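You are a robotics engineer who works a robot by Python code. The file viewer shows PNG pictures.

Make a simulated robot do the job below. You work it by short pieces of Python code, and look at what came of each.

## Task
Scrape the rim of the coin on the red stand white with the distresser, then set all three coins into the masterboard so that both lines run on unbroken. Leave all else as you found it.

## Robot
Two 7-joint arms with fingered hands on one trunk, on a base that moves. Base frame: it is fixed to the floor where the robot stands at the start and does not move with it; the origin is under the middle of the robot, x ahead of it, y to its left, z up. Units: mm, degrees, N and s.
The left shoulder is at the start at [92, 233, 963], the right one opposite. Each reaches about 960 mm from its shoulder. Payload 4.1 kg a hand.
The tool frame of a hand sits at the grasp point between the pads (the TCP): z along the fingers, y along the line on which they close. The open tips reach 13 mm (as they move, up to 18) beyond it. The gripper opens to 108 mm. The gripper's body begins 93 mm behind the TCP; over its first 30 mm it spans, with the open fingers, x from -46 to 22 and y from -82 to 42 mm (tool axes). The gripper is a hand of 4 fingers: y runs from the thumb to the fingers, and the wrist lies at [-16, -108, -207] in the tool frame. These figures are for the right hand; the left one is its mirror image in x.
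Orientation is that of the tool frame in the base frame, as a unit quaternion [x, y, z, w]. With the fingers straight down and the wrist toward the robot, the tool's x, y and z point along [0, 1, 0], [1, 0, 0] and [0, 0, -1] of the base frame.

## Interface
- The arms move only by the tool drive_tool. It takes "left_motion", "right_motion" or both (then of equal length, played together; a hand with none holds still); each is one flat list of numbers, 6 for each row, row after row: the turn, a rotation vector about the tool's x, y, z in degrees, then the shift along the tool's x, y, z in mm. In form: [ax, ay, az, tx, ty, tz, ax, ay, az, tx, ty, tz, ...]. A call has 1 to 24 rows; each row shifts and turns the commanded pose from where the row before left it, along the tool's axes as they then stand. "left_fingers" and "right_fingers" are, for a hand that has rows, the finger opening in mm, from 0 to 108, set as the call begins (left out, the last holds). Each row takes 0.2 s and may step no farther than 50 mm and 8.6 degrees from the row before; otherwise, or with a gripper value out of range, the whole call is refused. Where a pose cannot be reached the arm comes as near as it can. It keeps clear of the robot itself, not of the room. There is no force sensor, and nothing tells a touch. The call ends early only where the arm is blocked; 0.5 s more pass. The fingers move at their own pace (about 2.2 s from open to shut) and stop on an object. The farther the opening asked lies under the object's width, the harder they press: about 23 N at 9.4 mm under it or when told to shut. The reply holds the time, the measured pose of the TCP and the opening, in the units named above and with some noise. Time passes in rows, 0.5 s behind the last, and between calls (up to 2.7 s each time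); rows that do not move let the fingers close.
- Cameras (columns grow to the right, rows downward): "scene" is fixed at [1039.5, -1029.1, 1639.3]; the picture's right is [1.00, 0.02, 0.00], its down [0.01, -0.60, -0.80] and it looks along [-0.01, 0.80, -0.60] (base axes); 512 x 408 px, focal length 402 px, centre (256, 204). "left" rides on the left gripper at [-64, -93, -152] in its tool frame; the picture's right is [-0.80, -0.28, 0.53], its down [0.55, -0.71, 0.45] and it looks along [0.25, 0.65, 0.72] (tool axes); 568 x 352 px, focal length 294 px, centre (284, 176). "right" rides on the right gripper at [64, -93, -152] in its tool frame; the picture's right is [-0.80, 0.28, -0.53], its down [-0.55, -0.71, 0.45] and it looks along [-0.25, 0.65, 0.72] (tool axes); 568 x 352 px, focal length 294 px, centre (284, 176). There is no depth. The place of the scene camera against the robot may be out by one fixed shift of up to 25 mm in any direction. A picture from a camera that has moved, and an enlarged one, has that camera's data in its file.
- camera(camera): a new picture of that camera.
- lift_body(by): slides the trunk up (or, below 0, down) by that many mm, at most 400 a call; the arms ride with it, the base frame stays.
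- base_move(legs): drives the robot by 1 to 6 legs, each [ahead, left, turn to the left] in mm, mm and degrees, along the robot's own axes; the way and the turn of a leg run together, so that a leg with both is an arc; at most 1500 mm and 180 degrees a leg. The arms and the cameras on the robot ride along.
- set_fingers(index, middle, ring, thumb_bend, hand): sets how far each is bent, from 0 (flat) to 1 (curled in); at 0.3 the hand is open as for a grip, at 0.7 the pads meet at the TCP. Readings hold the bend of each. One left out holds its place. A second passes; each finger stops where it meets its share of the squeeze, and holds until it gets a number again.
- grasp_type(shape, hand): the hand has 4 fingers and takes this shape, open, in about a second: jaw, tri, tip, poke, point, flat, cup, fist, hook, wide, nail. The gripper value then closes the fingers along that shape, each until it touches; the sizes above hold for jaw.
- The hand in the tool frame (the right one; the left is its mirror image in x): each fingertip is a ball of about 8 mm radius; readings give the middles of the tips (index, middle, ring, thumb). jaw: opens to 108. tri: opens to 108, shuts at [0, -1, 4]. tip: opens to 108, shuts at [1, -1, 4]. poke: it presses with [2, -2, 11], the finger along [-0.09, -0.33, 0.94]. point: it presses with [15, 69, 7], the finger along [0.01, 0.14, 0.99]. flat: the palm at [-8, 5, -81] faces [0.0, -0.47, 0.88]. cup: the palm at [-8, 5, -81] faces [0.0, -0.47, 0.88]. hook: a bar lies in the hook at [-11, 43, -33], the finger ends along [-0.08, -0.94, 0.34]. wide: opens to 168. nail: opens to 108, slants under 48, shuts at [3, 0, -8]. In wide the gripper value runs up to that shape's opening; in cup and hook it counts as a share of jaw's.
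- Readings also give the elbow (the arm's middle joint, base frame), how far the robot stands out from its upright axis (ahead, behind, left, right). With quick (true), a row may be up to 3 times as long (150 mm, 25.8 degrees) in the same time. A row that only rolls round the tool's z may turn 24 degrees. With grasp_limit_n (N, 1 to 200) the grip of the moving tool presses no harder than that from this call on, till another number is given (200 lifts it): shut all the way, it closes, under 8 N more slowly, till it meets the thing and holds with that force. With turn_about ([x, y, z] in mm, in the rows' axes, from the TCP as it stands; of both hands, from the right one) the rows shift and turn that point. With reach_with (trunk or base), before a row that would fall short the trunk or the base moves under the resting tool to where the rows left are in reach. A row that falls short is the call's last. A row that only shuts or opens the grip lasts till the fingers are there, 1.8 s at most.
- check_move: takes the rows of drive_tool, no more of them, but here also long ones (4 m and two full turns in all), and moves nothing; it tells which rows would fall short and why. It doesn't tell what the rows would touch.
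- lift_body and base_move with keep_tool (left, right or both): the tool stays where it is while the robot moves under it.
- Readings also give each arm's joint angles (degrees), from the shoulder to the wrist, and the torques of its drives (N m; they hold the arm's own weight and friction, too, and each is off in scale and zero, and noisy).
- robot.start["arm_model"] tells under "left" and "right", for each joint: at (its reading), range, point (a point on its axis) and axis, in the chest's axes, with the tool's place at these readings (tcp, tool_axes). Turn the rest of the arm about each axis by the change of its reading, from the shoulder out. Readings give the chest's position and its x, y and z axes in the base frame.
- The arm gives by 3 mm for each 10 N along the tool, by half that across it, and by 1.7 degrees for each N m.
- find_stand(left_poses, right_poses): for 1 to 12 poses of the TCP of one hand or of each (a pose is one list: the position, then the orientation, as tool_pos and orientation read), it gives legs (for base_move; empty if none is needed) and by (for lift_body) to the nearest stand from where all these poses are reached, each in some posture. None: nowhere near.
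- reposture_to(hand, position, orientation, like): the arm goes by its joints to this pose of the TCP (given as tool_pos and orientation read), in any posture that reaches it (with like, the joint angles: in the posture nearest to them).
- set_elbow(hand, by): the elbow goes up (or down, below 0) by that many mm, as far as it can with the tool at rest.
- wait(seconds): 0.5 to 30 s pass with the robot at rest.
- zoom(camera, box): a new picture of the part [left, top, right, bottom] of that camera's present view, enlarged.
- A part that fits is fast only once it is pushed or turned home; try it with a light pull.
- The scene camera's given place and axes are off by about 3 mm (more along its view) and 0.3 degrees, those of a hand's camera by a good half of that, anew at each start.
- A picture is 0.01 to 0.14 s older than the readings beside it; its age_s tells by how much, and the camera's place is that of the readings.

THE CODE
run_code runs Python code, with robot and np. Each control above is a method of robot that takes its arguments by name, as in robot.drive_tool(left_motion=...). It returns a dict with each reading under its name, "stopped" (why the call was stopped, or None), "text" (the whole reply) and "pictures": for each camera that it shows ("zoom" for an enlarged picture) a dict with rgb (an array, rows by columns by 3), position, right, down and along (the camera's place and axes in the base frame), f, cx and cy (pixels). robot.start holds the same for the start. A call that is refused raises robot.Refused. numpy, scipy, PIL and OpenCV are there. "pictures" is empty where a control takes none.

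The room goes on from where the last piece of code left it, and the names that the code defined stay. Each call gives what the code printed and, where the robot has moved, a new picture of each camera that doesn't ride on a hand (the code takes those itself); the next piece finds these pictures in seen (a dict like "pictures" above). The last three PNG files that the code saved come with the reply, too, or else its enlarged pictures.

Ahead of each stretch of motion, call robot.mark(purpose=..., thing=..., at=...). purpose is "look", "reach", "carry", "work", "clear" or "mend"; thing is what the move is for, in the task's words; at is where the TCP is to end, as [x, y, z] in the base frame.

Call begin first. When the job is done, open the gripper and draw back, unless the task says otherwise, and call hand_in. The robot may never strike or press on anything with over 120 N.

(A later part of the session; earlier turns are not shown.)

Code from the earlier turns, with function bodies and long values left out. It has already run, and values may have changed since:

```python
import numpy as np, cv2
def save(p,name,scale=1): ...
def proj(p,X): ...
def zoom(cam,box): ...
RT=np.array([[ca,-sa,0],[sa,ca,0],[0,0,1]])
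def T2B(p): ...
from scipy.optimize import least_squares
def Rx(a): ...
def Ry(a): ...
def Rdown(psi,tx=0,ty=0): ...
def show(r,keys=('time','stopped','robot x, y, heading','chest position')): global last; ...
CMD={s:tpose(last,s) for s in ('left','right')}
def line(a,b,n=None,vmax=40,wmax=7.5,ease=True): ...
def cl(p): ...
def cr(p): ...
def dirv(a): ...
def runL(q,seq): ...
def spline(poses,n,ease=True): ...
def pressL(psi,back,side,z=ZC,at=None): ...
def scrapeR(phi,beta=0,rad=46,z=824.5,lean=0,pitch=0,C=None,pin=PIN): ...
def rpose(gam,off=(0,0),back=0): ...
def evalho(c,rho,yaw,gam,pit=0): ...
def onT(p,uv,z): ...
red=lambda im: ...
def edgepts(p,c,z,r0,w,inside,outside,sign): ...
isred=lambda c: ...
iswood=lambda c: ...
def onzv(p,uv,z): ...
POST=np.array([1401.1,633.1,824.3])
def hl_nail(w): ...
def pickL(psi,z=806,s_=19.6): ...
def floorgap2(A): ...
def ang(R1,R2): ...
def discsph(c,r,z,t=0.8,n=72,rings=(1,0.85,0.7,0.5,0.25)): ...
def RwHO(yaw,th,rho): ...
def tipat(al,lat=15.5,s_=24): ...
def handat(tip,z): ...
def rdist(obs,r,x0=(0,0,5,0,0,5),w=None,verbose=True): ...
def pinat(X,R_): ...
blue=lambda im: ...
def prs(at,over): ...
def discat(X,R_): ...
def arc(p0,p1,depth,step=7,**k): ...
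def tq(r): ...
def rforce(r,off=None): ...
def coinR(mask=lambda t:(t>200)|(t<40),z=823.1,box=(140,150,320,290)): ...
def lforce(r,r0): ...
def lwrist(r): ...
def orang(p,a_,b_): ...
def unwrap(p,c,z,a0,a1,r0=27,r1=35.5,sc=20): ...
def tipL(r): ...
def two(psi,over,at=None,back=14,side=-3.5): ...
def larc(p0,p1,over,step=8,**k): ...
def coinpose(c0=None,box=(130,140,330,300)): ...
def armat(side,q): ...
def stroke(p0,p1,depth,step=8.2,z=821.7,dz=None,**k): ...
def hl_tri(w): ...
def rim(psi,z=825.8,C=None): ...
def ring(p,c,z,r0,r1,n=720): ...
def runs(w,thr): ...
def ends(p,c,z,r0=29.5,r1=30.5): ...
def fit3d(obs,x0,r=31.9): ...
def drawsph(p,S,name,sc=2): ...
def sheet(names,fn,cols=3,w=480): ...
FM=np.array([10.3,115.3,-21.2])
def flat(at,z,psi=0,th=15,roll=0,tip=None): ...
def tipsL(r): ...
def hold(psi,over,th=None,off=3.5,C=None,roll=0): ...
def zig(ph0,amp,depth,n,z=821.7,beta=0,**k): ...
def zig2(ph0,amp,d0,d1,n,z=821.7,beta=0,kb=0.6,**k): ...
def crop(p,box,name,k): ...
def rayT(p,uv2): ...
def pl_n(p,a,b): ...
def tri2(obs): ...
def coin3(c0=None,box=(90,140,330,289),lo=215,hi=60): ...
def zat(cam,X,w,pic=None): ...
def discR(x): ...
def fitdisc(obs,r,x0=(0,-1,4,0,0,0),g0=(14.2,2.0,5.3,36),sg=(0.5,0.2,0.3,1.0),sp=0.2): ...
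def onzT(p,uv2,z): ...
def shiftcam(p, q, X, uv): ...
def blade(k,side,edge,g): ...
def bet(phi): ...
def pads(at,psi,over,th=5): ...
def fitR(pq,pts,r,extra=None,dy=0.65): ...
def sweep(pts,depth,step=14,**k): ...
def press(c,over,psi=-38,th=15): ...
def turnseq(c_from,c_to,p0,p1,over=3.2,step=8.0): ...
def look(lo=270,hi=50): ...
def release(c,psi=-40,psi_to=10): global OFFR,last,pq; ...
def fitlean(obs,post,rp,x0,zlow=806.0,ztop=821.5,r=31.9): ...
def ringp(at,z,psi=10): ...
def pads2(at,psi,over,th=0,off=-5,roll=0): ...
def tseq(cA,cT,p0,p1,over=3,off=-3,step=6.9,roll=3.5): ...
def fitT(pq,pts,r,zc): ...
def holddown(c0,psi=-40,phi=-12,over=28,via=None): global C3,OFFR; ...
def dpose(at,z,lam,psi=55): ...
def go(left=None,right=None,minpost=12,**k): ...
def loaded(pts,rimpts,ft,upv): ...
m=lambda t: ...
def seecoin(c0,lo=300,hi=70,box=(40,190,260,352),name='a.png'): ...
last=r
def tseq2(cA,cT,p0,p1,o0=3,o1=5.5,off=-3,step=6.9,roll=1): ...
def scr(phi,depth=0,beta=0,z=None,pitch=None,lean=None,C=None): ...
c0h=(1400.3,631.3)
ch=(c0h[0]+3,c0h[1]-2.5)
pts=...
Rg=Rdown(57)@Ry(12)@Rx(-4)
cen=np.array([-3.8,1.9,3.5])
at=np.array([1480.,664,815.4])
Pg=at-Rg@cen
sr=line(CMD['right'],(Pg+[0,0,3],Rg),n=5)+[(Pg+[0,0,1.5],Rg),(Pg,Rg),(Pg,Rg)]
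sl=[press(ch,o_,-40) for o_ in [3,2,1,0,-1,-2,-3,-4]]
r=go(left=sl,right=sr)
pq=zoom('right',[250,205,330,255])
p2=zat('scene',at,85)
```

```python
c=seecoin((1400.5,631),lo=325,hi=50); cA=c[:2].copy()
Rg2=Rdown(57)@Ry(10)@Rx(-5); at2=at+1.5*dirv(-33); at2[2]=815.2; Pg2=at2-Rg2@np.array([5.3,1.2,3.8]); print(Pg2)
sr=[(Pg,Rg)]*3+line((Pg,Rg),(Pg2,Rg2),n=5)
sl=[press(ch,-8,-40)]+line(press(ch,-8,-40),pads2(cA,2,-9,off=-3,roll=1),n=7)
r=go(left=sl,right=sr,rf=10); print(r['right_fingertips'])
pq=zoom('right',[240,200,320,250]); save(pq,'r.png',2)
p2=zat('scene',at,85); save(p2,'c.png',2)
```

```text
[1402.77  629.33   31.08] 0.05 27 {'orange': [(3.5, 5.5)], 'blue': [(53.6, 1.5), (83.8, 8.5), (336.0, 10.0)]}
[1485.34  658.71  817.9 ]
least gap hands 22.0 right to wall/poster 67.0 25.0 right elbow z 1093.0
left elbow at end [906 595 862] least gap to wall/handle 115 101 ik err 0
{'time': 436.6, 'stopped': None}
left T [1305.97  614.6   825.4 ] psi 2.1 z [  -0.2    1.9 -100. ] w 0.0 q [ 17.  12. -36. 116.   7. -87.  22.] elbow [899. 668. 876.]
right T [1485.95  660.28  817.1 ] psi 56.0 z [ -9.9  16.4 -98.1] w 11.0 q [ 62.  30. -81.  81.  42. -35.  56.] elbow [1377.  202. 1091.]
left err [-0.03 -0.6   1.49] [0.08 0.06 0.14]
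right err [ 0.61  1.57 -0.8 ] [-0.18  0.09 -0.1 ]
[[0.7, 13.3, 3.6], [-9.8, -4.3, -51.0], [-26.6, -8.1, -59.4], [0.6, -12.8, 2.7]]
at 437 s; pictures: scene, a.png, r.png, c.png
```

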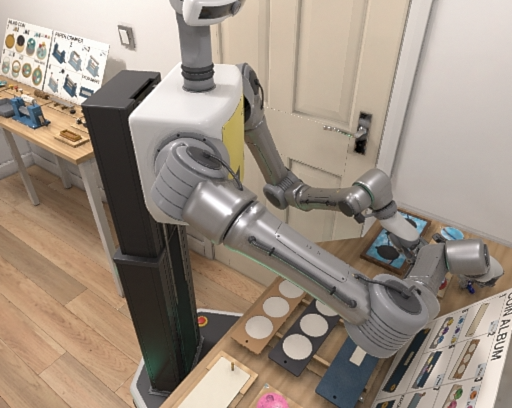

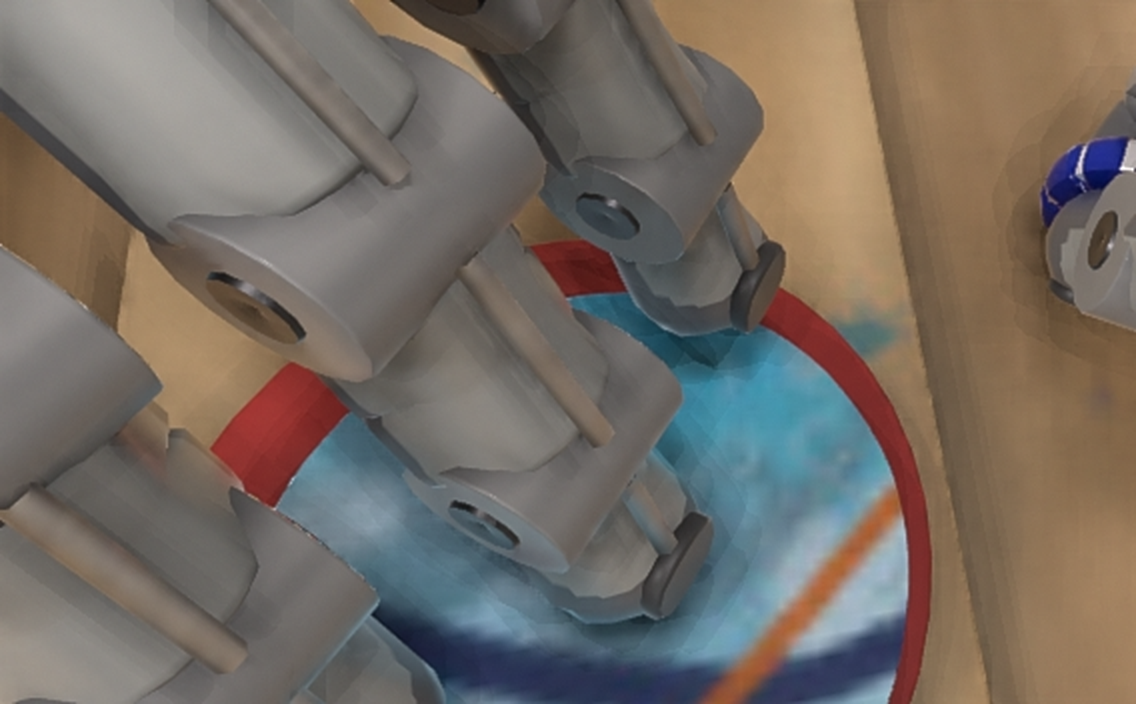

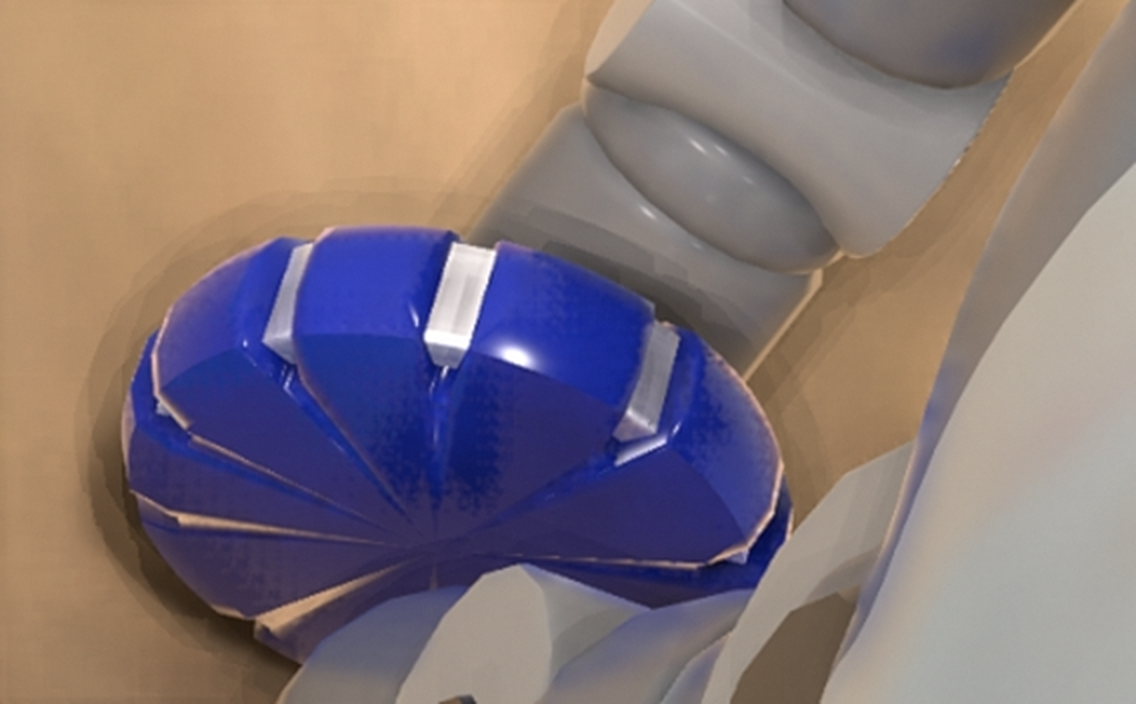

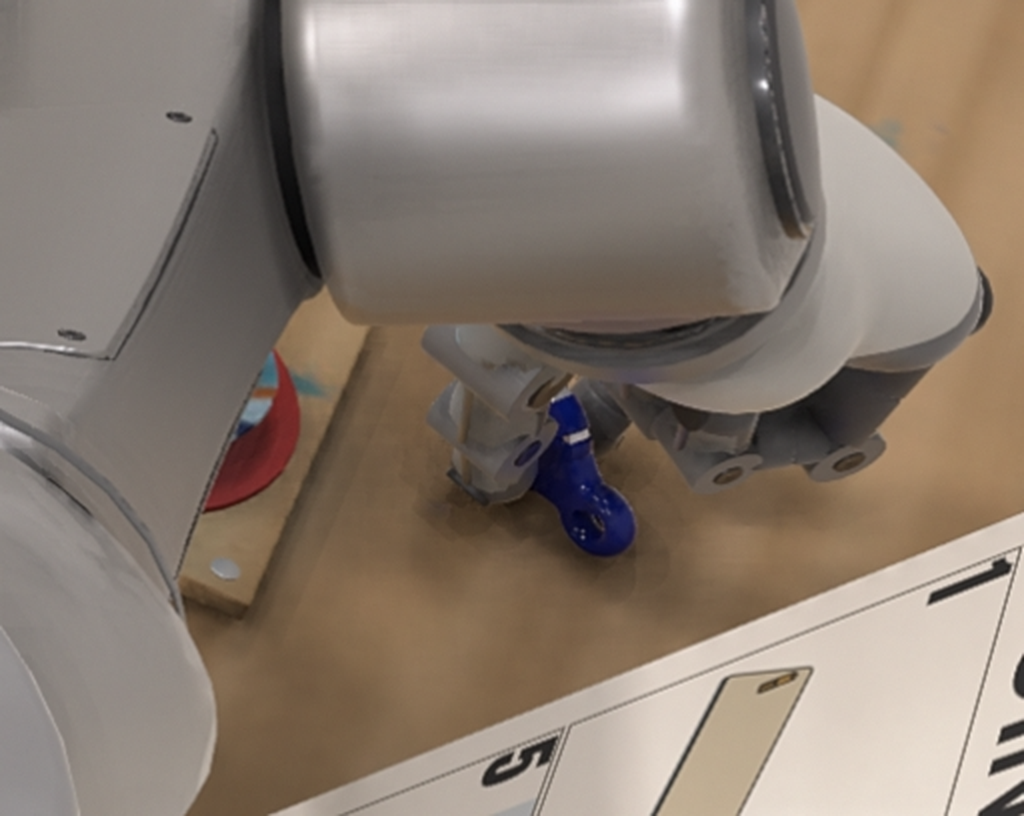

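```python
r=go(right=[CMD['right']]*3,rf=0); print(r['right_fingertips'])
robot.mark(purpose='reach',thing='coin on the red stand',at=list(T2B(pads2(cA,2,3,off=-3,roll=1)[0])))
r=robot.set_elbow(hand='left',by=-50); last=r
r=robot.set_fingers(hand='left',middle=0,index=0.09,ring=0.09); show(r); print(tipsL(r),r['left_bend'])
pq=zoom('right',[240,200,320,250]); save(pq,'r.png',2)
c=seecoin((1401.5,630.5),lo=310,hi=60)
```

```text
least gap hands 25.0 right to wall/poster 67.0 25.0 right elbow z 1092.0
{'time': 438.3, 'stopped': None}
left T [1306.    614.74  825.4 ] psi 2.1 z [  -0.2    1.9 -100. ] w 0.0 q [ 17.  12. -36. 116.   7. -87.  22.] elbow [899. 668. 876.]
right T [1485.9   660.36  817.1 ] psi 56.0 z [ -9.9  16.4 -98.1] w 4.7 q [ 62.  30. -81.  81.  42. -35.  56.] elbow [1377.  202. 1091.]
right err [ 0.56  1.65 -0.8 ] [-0.18  0.09 -0.1 ]
[[1.0, 7.6, 4.0], [-8.1, -3.0, -61.2], [-27.0, -6.0, -69.8], [0.7, -9.7, 2.3]]
{'time': 440.5, 'stopped': None, 'robot x, y, heading': [869.5, -219.1, -7.3], 'chest position': [873.8, -218.8, 1230.5]}
left T [1306.05  614.66  825.4 ] psi 2.1 z [  -0.2    1.9 -100. ] w 27.4 q [ 16.  10. -35. 116.   6. -87.  19.] elbow [898. 657. 874.]
right T [1485.58  659.05  818.  ] psi 56.0 z [ -9.9  16.4 -98.1] w 4.7 q [ 62.  30. -81.  81.  42. -35.  56.] elbow [1377.  201. 1092.]
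[[1399.6  607.   840.4]
 [1419.1  629.7  845.9]
 [1399.1  651.   841.1]
 [1360.8  601.9  855.2]] [0.09, 0.0, 0.09, 0.3]
[1398.94  629.97   35.22] 0.16 34 {'orange': [(355.5, 6.0)], 'blue': [(331.2, 9.5)]}
at 440 s; pictures: scene, r.png, a.png
```

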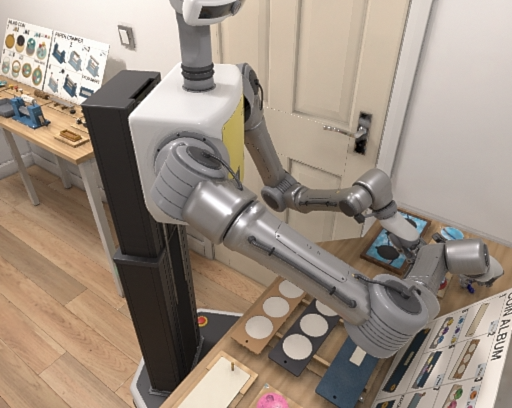

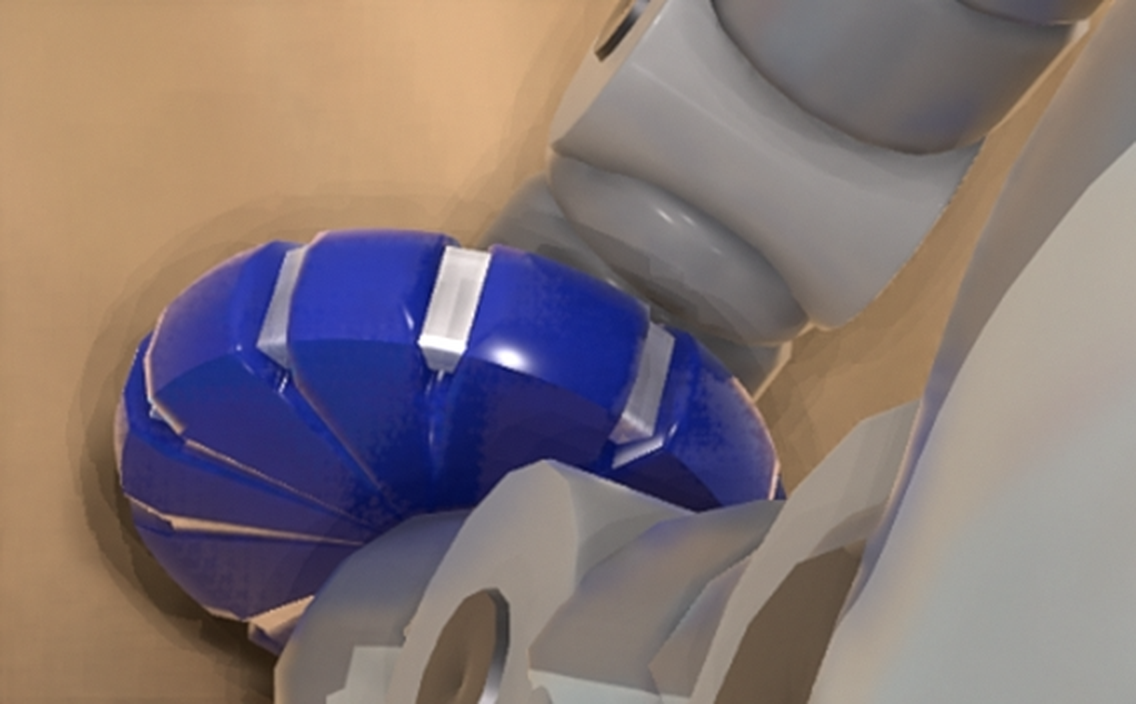

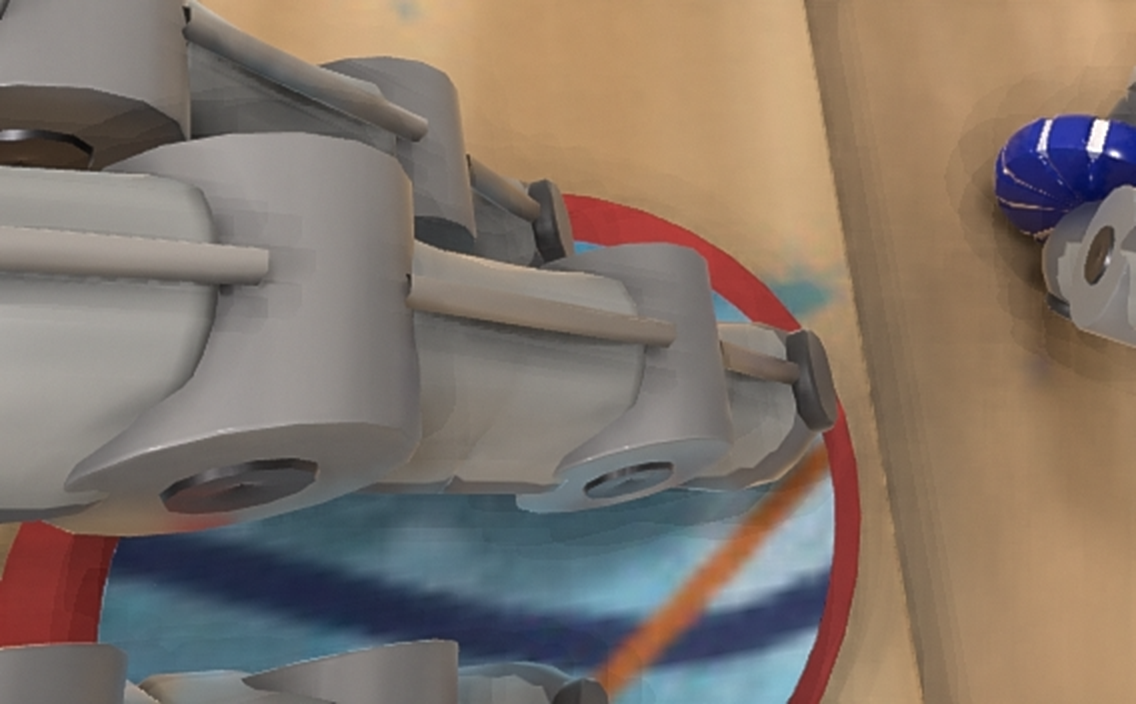

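```python
def fixr(p,c0,mask,z=823.1,r0=32.1,w=3,sign=None):
    sign=sign or blue; c=np.array(c0[:2],float)
    for it in range(3):
        th=np.radians(np.arange(0,360,3)); th=th[mask(np.degrees(th))]; rs=np.arange(r0-w,r0+w,0.05)
        X=np.stack([c[0]+np.outer(np.cos(th),rs),c[1]+np.outer(np.sin(th),rs),np.full((len(th),len(rs)),z)],-1)
        uv=proj(p,(RT@X.reshape(-1,3).T).T).reshape(len(th),len(rs),2).astype(np.float32)
        im=cv2.GaussianBlur(cv2.remap(p['rgb'].astype(np.float32),uv[...,0]-0.5,uv[...,1]-0.5,cv2.INTER_LINEAR),(0,0),sigmaX=3,sigmaY=0.1)
        k=np.gradient(sign(im),axis=1).argmax(1); pts=X[np.arange(len(th)),k]
        ok=(uv[...,0].min(1)>0)&(uv[...,1].min(1)>0)&(uv[...,0].max(1)<p['rgb'].shape[1])&(uv[...,1].max(1)<p['rgb'].shape[0])
        s=least_squares(lambda x:np.linalg.norm(pts[ok,:2]-x,axis=1)-r0,c,loss='cauchy',f_scale=0.2); c=s.x
    return c,np.median(np.abs(s.fun)).round(2),int((np.abs(s.fun)<0.4).sum())
def seecoin(c0,mask=lambda t:(t>=0),box=(20,190,260,352),name='a.png'):
    p=zoom('right',list(box)); save(p,name,2)
    c,res_,n=fixr(cr(p),c0,mask); print(c,res_,n,ends(cr(p),c,823.1)); return c
c=seecoin((1402,629.5))
cA=c.copy(); cT=np.array([1400.5,634.0])
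print(runL(np.array(last['left_joint angles']),tseq2(cA,cT,2,-48,3.5,5)))
```

```text
[1402.2   629.22] 0.97 27 {'orange': [(1.6, 6.5)], 'blue': [(172.2, 8.5), (334.2, 9.5)]}
[[ 16  12 -34 114  11 -83  15   0 892 672 874 187 174]
 [ 17  15 -33 114  18 -82  10   0 890 692 880 167 153]
 [ 19  18 -32 114  26 -80   3   0 890 715 890 144 130]
 [ 21  21 -30 112  34 -79  -4   0 893 737 901 122 106]
 [ 23  24 -29 109  42 -78 -12   0 899 756 914 103  84]
 [ 26  26 -29 106  50 -77 -20   0 909 770 927  89  67]
 [ 28  27 -28 103  56 -78 -27   0 919 781 938  78  54]
 [ 30  27 -28 100  60 -78 -33   0 928 787 947  68  45]]
at 440 s; pictures: a.png
```

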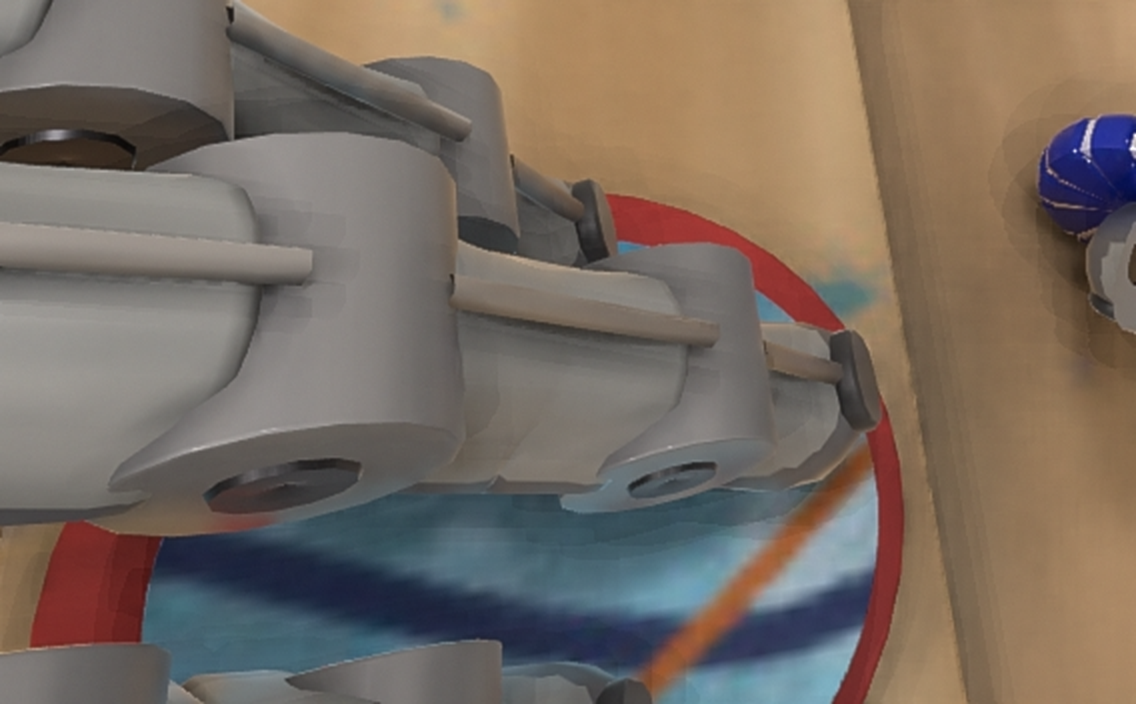

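```python
robot.mark(purpose='work',thing='coin on the red stand',at=list(T2B(pads2(cT,-40,4.5,off=-3,roll=1)[0])))
r=go(left=line(CMD['left'],pads2(cA,2,3,off=-3,roll=1),n=3)); print(tipsL(r),r['left_bend'])
r=robot.set_elbow(hand='left',by=-50); show(r)
o=runL(np.array(last['left_joint angles']),tseq2(cA,cT,2,-40,3,4.5)); print(o[-1])
if o[-1,-1]>70:
    r=go(left=tseq2(cA,cT,2,-40,3,4.5)); print(tipsL(r),r['left_bend'])
c=seecoin(cT)
```

```text
left elbow at end [894 657 870] least gap to wall/handle 201 185 ik err 0
{'time': 441.6, 'stopped': None}
left T [1306.36  614.39  813.6 ] psi 2.3 z [   0.4    1.8 -100. ] w 27.7 q [ 17.  12. -37. 115.   6. -84.  22.] elbow [892. 671. 875.]
right T [1485.34  658.88  818.3 ] psi 56.0 z [ -9.9  16.4 -98.1] w 4.7 q [ 62.  30. -81.  81.  42. -35.  56.] elbow [1377.  201. 1092.]
left err [ 0.93 -0.71  1.69] [ 0.03 -0.3   0.29]
[[1400.8  606.8  828.7]
 [1419.2  629.8  834.8]
 [1399.2  651.   829.9]
 [1361.   601.8  843.7]] [0.09, 0.0, 0.09, 0.3]
{'time': 442.4, 'stopped': None, 'robot x, y, heading': [869.5, -219.1, -7.3], 'chest position': [873.9, -218.7, 1230.5]}
left T [1305.86  614.41  813.1 ] psi 2.1 z [   0.3    1.9 -100. ] w 29.7 q [ 16.  10. -35. 115.   5. -85.  19.] elbow [893. 655. 870.]
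right T [1485.61  659.19  817.8 ] psi 56.0 z [ -9.9  16.4 -98.1] w 4.7 q [ 62.  30. -81.  81.  42. -35.  56.] elbow [1377.  201. 1092.]
[ 27  26 -29 105  53 -77 -23   0 912 777 932  82  59]
[1401.59  631.05] 1.36 15 {'orange': [(355.8, 6.0)], 'blue': [(330.1, 11.0)]}
at 443 s; pictures: scene, a.png
```

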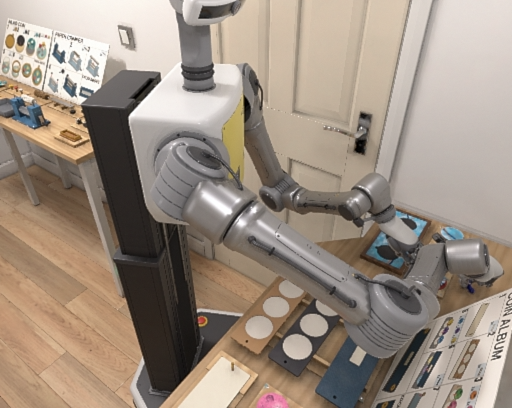

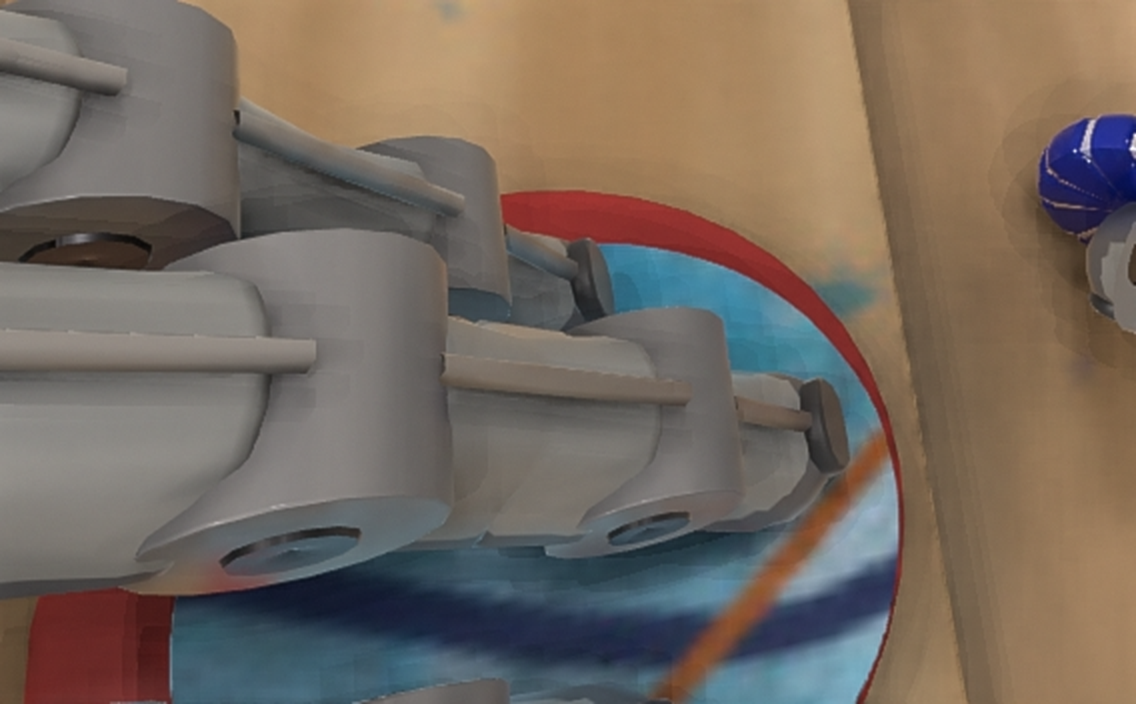

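```python
cT=np.array([1399.0,634.0])
r=go(left=tseq2(cA,cT,2,-40,3.3,4.8)); print(tipsL(r),r['left_bend'])
c=seecoin((1401,633))
```

```text
left elbow at end [911 777 932] least gap to wall/handle 82 59 ik err 0
{'time': 444.4, 'stopped': None}
left T [1317.28  689.96  812.7 ] psi -40.0 z [   1.9    0.9 -100. ] w 29.2 q [ 27.  29. -30. 107.  54. -75. -21.] elbow [904. 790. 939.]
right T [1485.3   659.47  818.2 ] psi 56.0 z [ -9.9  16.4 -98.1] w 4.8 q [ 62.  30. -81.  81.  42. -35.  56.] elbow [1377.  201. 1092.]
left err [-0.36  1.71  2.59] [-0.25 -0.44  0.01]
[[1382.7  618.6  830.7]
 [1411.   625.4  834.3]
 [1410.5  653.9  829.9]
 [1349.1  644.   843. ]] [0.06, 0.0, 0.08, 0.3]
[1403.58  630.1 ] 0.24 45 {'orange': [(341.6, 5.5)], 'blue': [(147.3, 10.5), (159.2, 3.0), (316.1, 6.0)]}
at 444 s; pictures: scene, a.png
```

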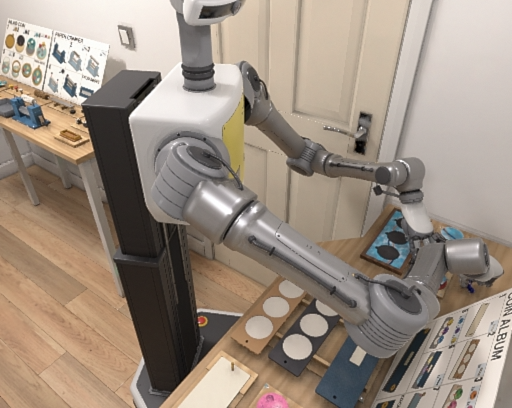

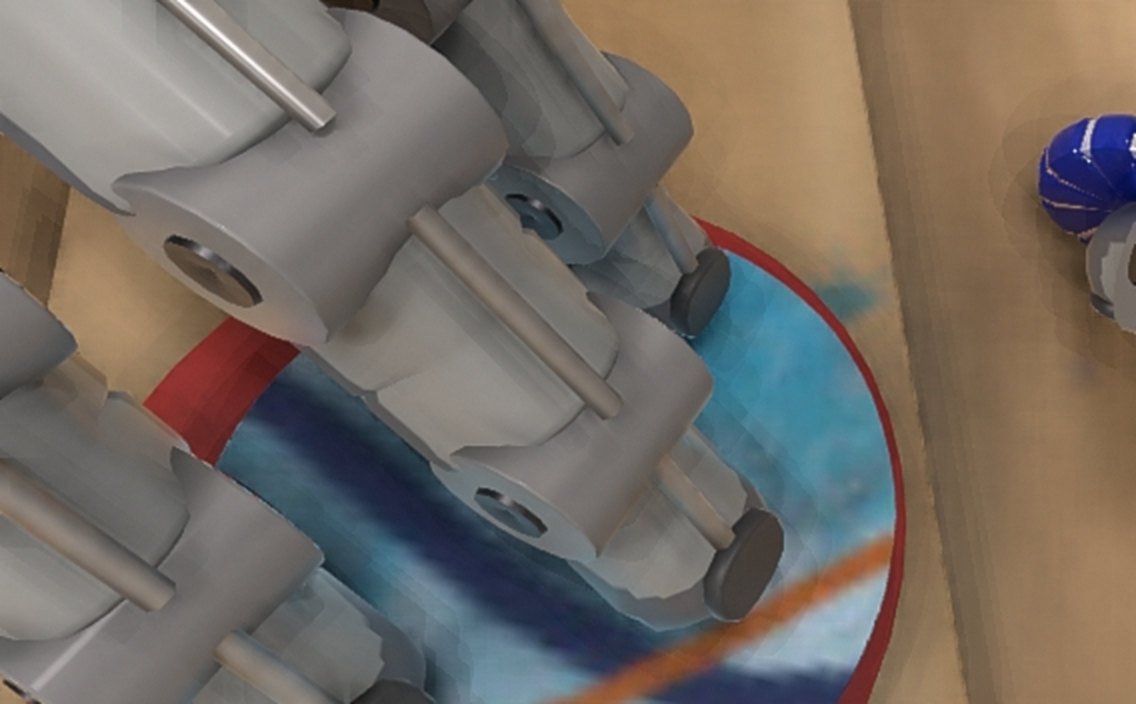

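```python
cA=c.copy()
sl=[pads2(cT,-40,-1,off=-3,roll=1),pads2(cT,-39,-6,off=-3,roll=1)]+line(pads2(cT,-39,-6,off=-3,roll=1),pads2(cA,4,-5,off=-3,roll=1),wmax=8.3)+line(pads2(cA,4,-5,off=-3,roll=1),pads2(cA,4,4.5,off=-3,roll=1),n=3)
r=go(left=sl); print(tipsL(r),r['left_bend'])
c=seecoin(cA)
print(runL(np.array(last['left_joint angles']),tseq2(cA,cT,4,-40,4.5,6.5)))
```

```text
left elbow at end [896 661 872] least gap to wall/handle 70 48 ik err 0
{'time': 448.6, 'stopped': None}
left T [1305.51  612.1   812.  ] psi 4.3 z [   0.3    2.1 -100. ] w 29.7 q [ 17.  13. -39. 115.   5. -84.  25.] elbow [896. 672. 875.]
right T [1485.39  659.16  818.2 ] psi 56.0 z [ -9.9  16.4 -98.1] w 4.4 q [ 62.  30. -81.  81.  42. -35.  56.] elbow [1377.  201. 1092.]
left err [-1.85 -0.51  1.59] [ 0.18 -0.26  0.34]
[[1402.9  607.   829.7]
 [1417.8  631.4  833.2]
 [1397.1  651.9  828.9]
 [1360.5  601.4  842.1]] [0.05, 0.0, 0.09, 0.31]
[1400.29  629.97] 0.31 41 {'orange': [(346.7, 6.0)], 'blue': [(180.0, 5.5), (319.7, 9.5)]}
[[ 18  15 -38 114  11 -82  21   0 892 690 880 169 159]
 [ 19  18 -36 115  18 -80  15   0 889 711 888 148 140]
 [ 20  22 -35 114  26 -78   9   0 888 734 899 125 118]
 [ 22  25 -34 113  34 -76   1   0 889 756 911 103  95]
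 [ 24  27 -33 110  42 -74  -7   0 894 774 925  85  73]
 [ 26  29 -33 108  49 -73 -15   0 901 788 937  71  54]
 [ 28  30 -33 105  55 -73 -21   0 908 796 946  63  41]]
at 449 s; pictures: scene, a.png
```

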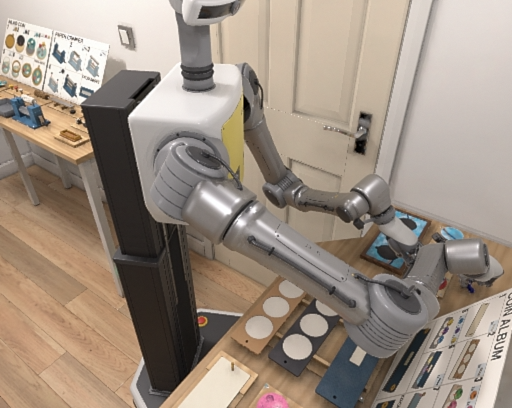

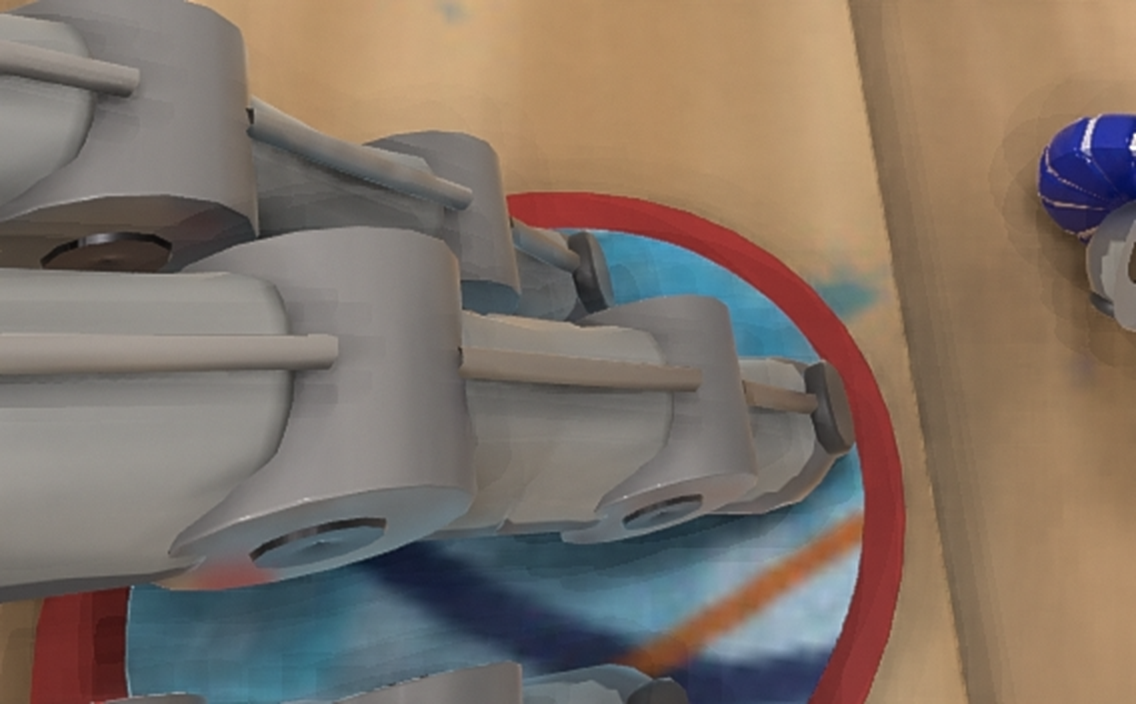

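```python
cM=cA+(cT-cA)*0.4
r=go(left=tseq2(cA,cM,4,-16,4.5,5))
r=robot.set_elbow(hand='left',by=-50); show(r)
r=go(left=tseq2(cM,cT,-16,-50,5,5.5)); print(tipsL(r),r['left_bend'])
c=seecoin((1400,631))
```

```text
left elbow at end [888 740 902] least gap to wall/handle 119 112 ik err 0
{'time': 449.7, 'stopped': None}
left T [1304.48  647.67  811.8 ] psi -15.6 z [   1.6    1.6 -100. ] w 30.0 q [ 20.  23. -35. 115.  27. -77.   8.] elbow [886. 740. 900.]
right T [1485.29  659.83  818.3 ] psi 56.0 z [ -9.9  16.4 -98.1] w 4.4 q [ 62.  30. -81.  81.  42. -35.  56.] elbow [1377.  201. 1092.]
left err [-0.87 -0.46  1.89] [-0.07 -0.65  0.37]
{'time': 450.9, 'stopped': None, 'robot x, y, heading': [869.5, -219.1, -7.3], 'chest position': [873.4, -218.7, 1230.5]}
left T [1304.45  647.89  811.9 ] psi -15.5 z [   1.4    1.7 -100. ] w 28.9 q [ 14.   4. -19. 113.  18. -87. -12.] elbow [902. 625. 867.]
right T [1485.44  659.44  818.6 ] psi 56.0 z [ -9.9  16.4 -98.1] w 4.4 q [ 62.  30. -81.  81.  42. -35.  56.] elbow [1377.  201. 1092.]
left elbow at end [950 719 913] least gap to wall/handle 63 91 ik err 0
{'time': 452.6, 'stopped': None}
left T [1327.24  701.06  810.5 ] psi -49.7 z [   1.6    1.2 -100. ] w 30.9 q [ 28.  21. -21. 100.  56. -86. -38.] elbow [933. 753. 927.]
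right T [1485.46  659.58  818.8 ] psi 56.0 z [ -9.9  16.4 -98.1] w 4.4 q [ 62.  30. -81.  81.  42. -35.  56.] elbow [1377.  201. 1092.]
left err [-1.05 -0.5   1.09] [ 0.05 -0.15  0.34]
[[1381.2  618.2  829.6]
 [1408.9  621.6  831.2]
 [1415.8  653.1  827.7]
 [1351.   650.2  840.4]] [0.04, 0.0, 0.09, 0.3]
[1398.02  630.49] 1.61 14 {'orange': [], 'blue': []}
at 453 s; pictures: scene, a.png
```

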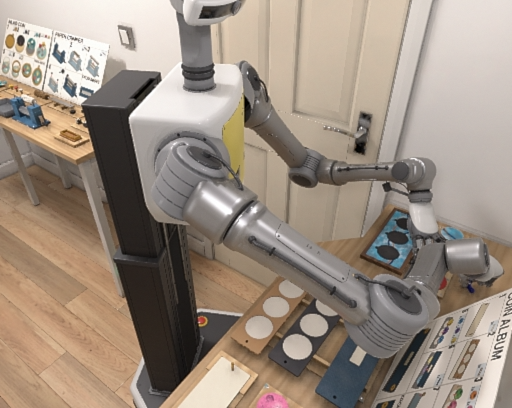

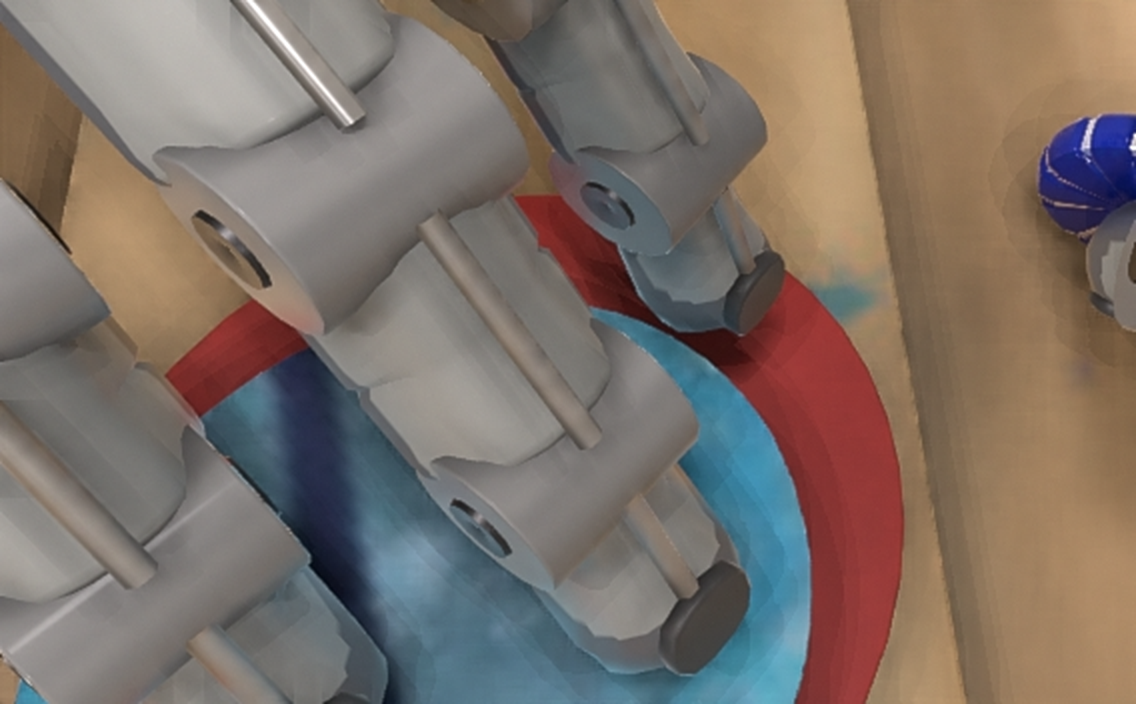

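```python
c=seecoin((1394,625),mask=lambda t:(t<65)|(t>330)|((t>125)&(t<150)))
p=robot.camera(camera='left')['pictures']['left']; p1=zat('left',[1394,625,822],150,p); save(p1,'b.png',2)
pr=zoom('right',[20,190,260,352])
for uv in [(595,308),(700,355),(770,435),(810,560),(797,700),(305,350),(205,415),(20,685)]:
    print(uv,onzT(cr(pr),np.array(uv)/2,823.1).round(1))
```

```text
[1390.86  624.13] 0.78 11 {'orange': [], 'blue': []}
(595, 308) [1377.4  672.6  823.1]
(700, 355) [1382.3  669.3  823.1]
(770, 435) [1385.7  664.2  823.1]
(810, 560) [1387.8  656.8  823.1]
(797, 700) [1387.4  649.2  823.1]
(305, 350) [1365.2  671.1  823.1]
(205, 415) [1361.6  667.8  823.1]
(20, 685) [1356.6  654.6  823.1]
at 454 s; pictures: a.png, b.png
```

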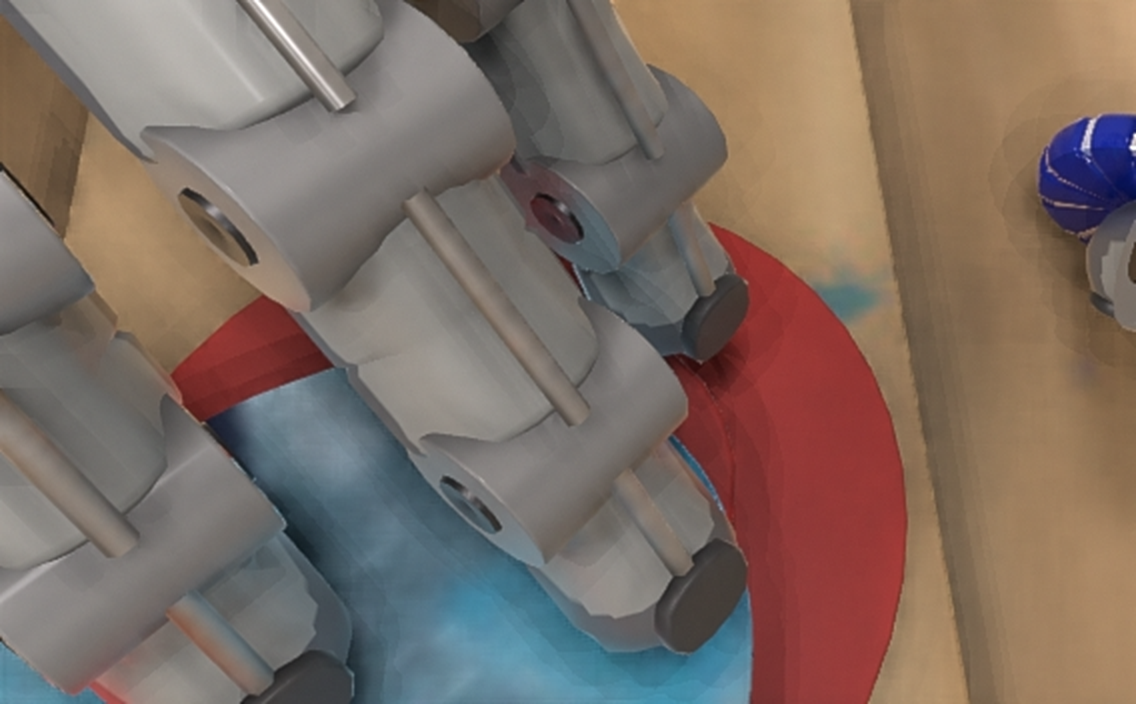

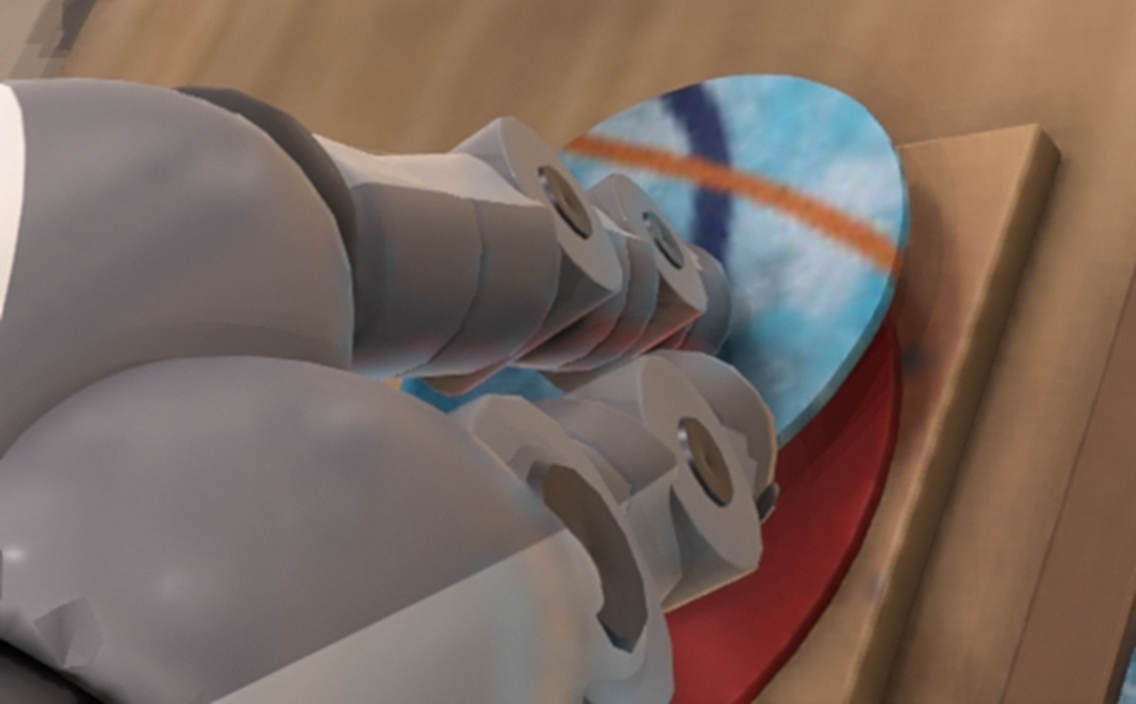

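```python
pr=zoom('right',[20,190,260,352]); save(pr,'a.png',2)
p=robot.camera(camera='left'); print(p['text'][:1500]); p=p['pictures']['left']; p1=zat('left',[1394,625,822],150,p); save(p1,'b.png',2)
```

```text
taken
at 454 s; pictures: a.png, b.png
```

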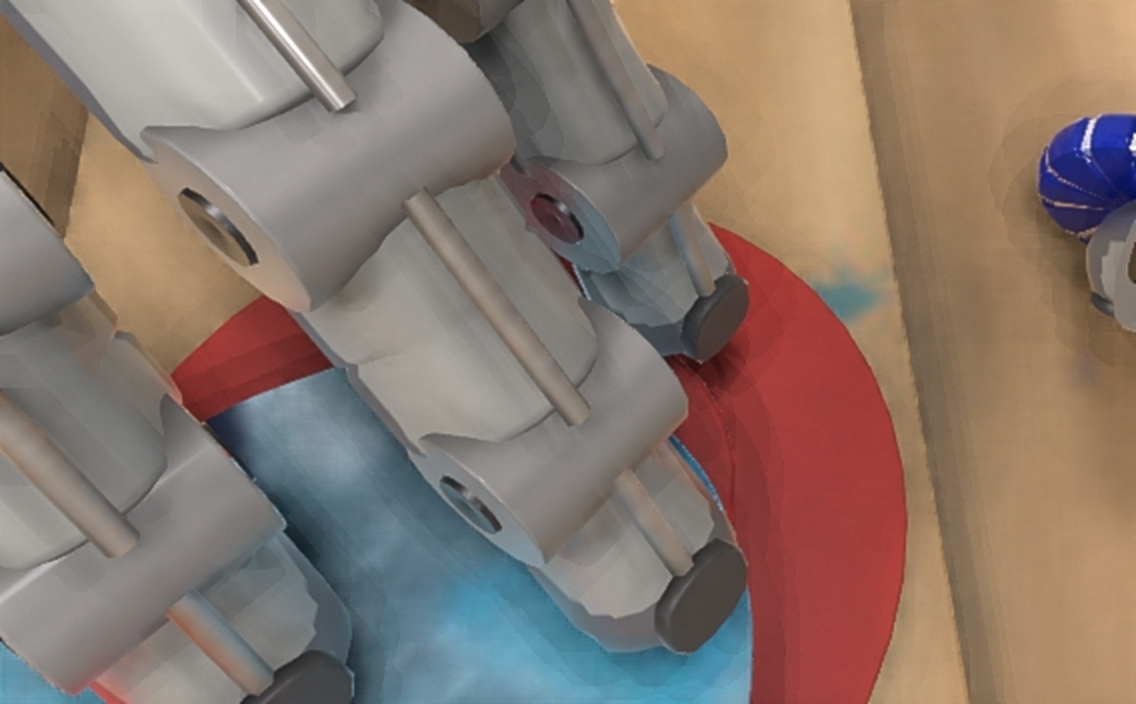

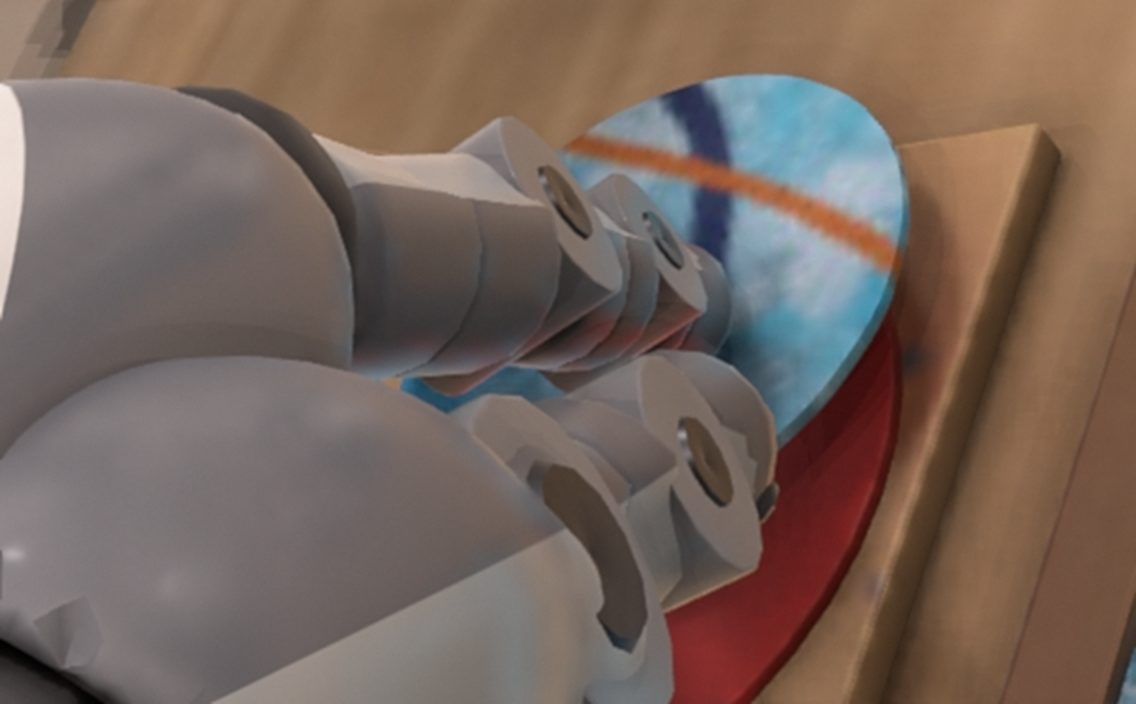

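```python
ptsR=[(207,420),(270,388),(333,368),(672,437),(700,470),(722,510),(751,640),(751,700)]
ptsL=[(575,140),(660,97),(760,74),(830,86),(885,130),(904,200),(893,275),(850,350),(785,425)]
x,R_=fit3d([(cr(pr),ptsR),(cl(p1),ptsL)],[1388,620,823,0,0],r=32)
for uv in ptsR: print(onzT(cr(pr),uv,823.1).round(1))
print(np.linalg.norm(x[:2]-POST[:2]))
for uv in [(580,143),(893,262),(680,92)]:
    q=onzT(cl(p1),uv,823.1); print(q.round(1),np.degrees(np.arctan2(*(q[:2]-x[:2])[::-1])).round())
```

```text
centre [1387.1   617.13  821.27] normal [-0.06 -0.05  1.  ] tilt 4.3 res 1.05 low [1361.78  597.71  818.89] high [1412.42  636.56  823.65]
[1372.1  644.7  823.1]
[1376.8  647.   823.1]
[1381.9  648.2  823.1]
[1412.7  635.8  823.1]
[1415.2  631.8  823.1]
[1417.1  627.4  823.1]
[1418.7  614.4  823.1]
[1418.1  609.1  823.1]
21.232822023393894
[1406.9  594.7  823.1] -49.0
[1351.7  618.   823.1] 179.0
[1393.1  589.8  823.1] -78.0
at 454 s; pictures: none, as the robot has not moved
```

```python
P_,R_=CMD['left']; m=P_+R_@FM; print(m)
robot.mark(purpose='mend',thing='coin on the red stand',at=list(T2B(flat(m[:2]+[9,10],826.5,-50,12)[0])))
r=go(left=line(CMD['left'],flat(m[:2],826.5,-50,9,roll=0),n=3)); print(tipsL(r),r['left_bend'])
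r=robot.set_fingers(hand='left',middle=0,index=0,ring=0); show(r); print(tipsL(r),r['left_bend'])
pr=zoom('right',[20,190,260,352]); save(pr,'a.png',2)
p1=zat('left',[1394,625,822],150); save(p1,'b.png',2)
```

```text
[1410.01  619.61  830.79]
left elbow at end [964 759 943] least gap to wall/handle 70 67 ik err 0
{'time': 454.8, 'stopped': None}
left T [1325.97  700.79  825.9 ] psi -49.8 z [ -9.4  10.9 -99. ] w 27.3 q [ 32.  22. -24. 100.  53. -92. -33.] elbow [960. 759. 941.]
right T [1485.24  659.55  818.8 ] psi 56.0 z [ -9.9  16.4 -98.1] w 4.4 q [ 62.  30. -81.  81.  42. -35.  56.] elbow [1377.  201. 1092.]
left err [-0.82 -1.98  2.3 ] [-0.59 -0.44  0.25]
[[1378.7  621.5  827.4]
 [1412.3  621.9  829.4]
 [1412.5  649.4  827.1]
 [1352.6  647.4  847.9]] [0.09, 0.0, 0.09, 0.31]
{'time': 456.2, 'stopped': None, 'robot x, y, heading': [869.5, -219.1, -7.3], 'chest position': [874.0, -218.5, 1230.6]}
left T [1326.83  700.77  824.3 ] psi -49.7 z [ -9.4  11.6 -98.9] w 35.4 q [ 32.  21. -25. 100.  53. -92. -33.] elbow [958. 760. 939.]
right T [1485.44  659.44  818.7 ] psi 56.0 z [ -9.9  16.4 -98.1] w 4.2 q [ 62.  30. -81.  81.  42. -35.  56.] elbow [1377.  201. 1092.]
[[1385.8  610.9  835.2]
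 [1413.5  623.1  827.1]
 [1423.7  640.9  833.8]
 [1353.5  647.2  845.9]] [0.0, 0.0, 0.0, 0.3]
at 456 s; pictures: scene, a.png, b.png
```

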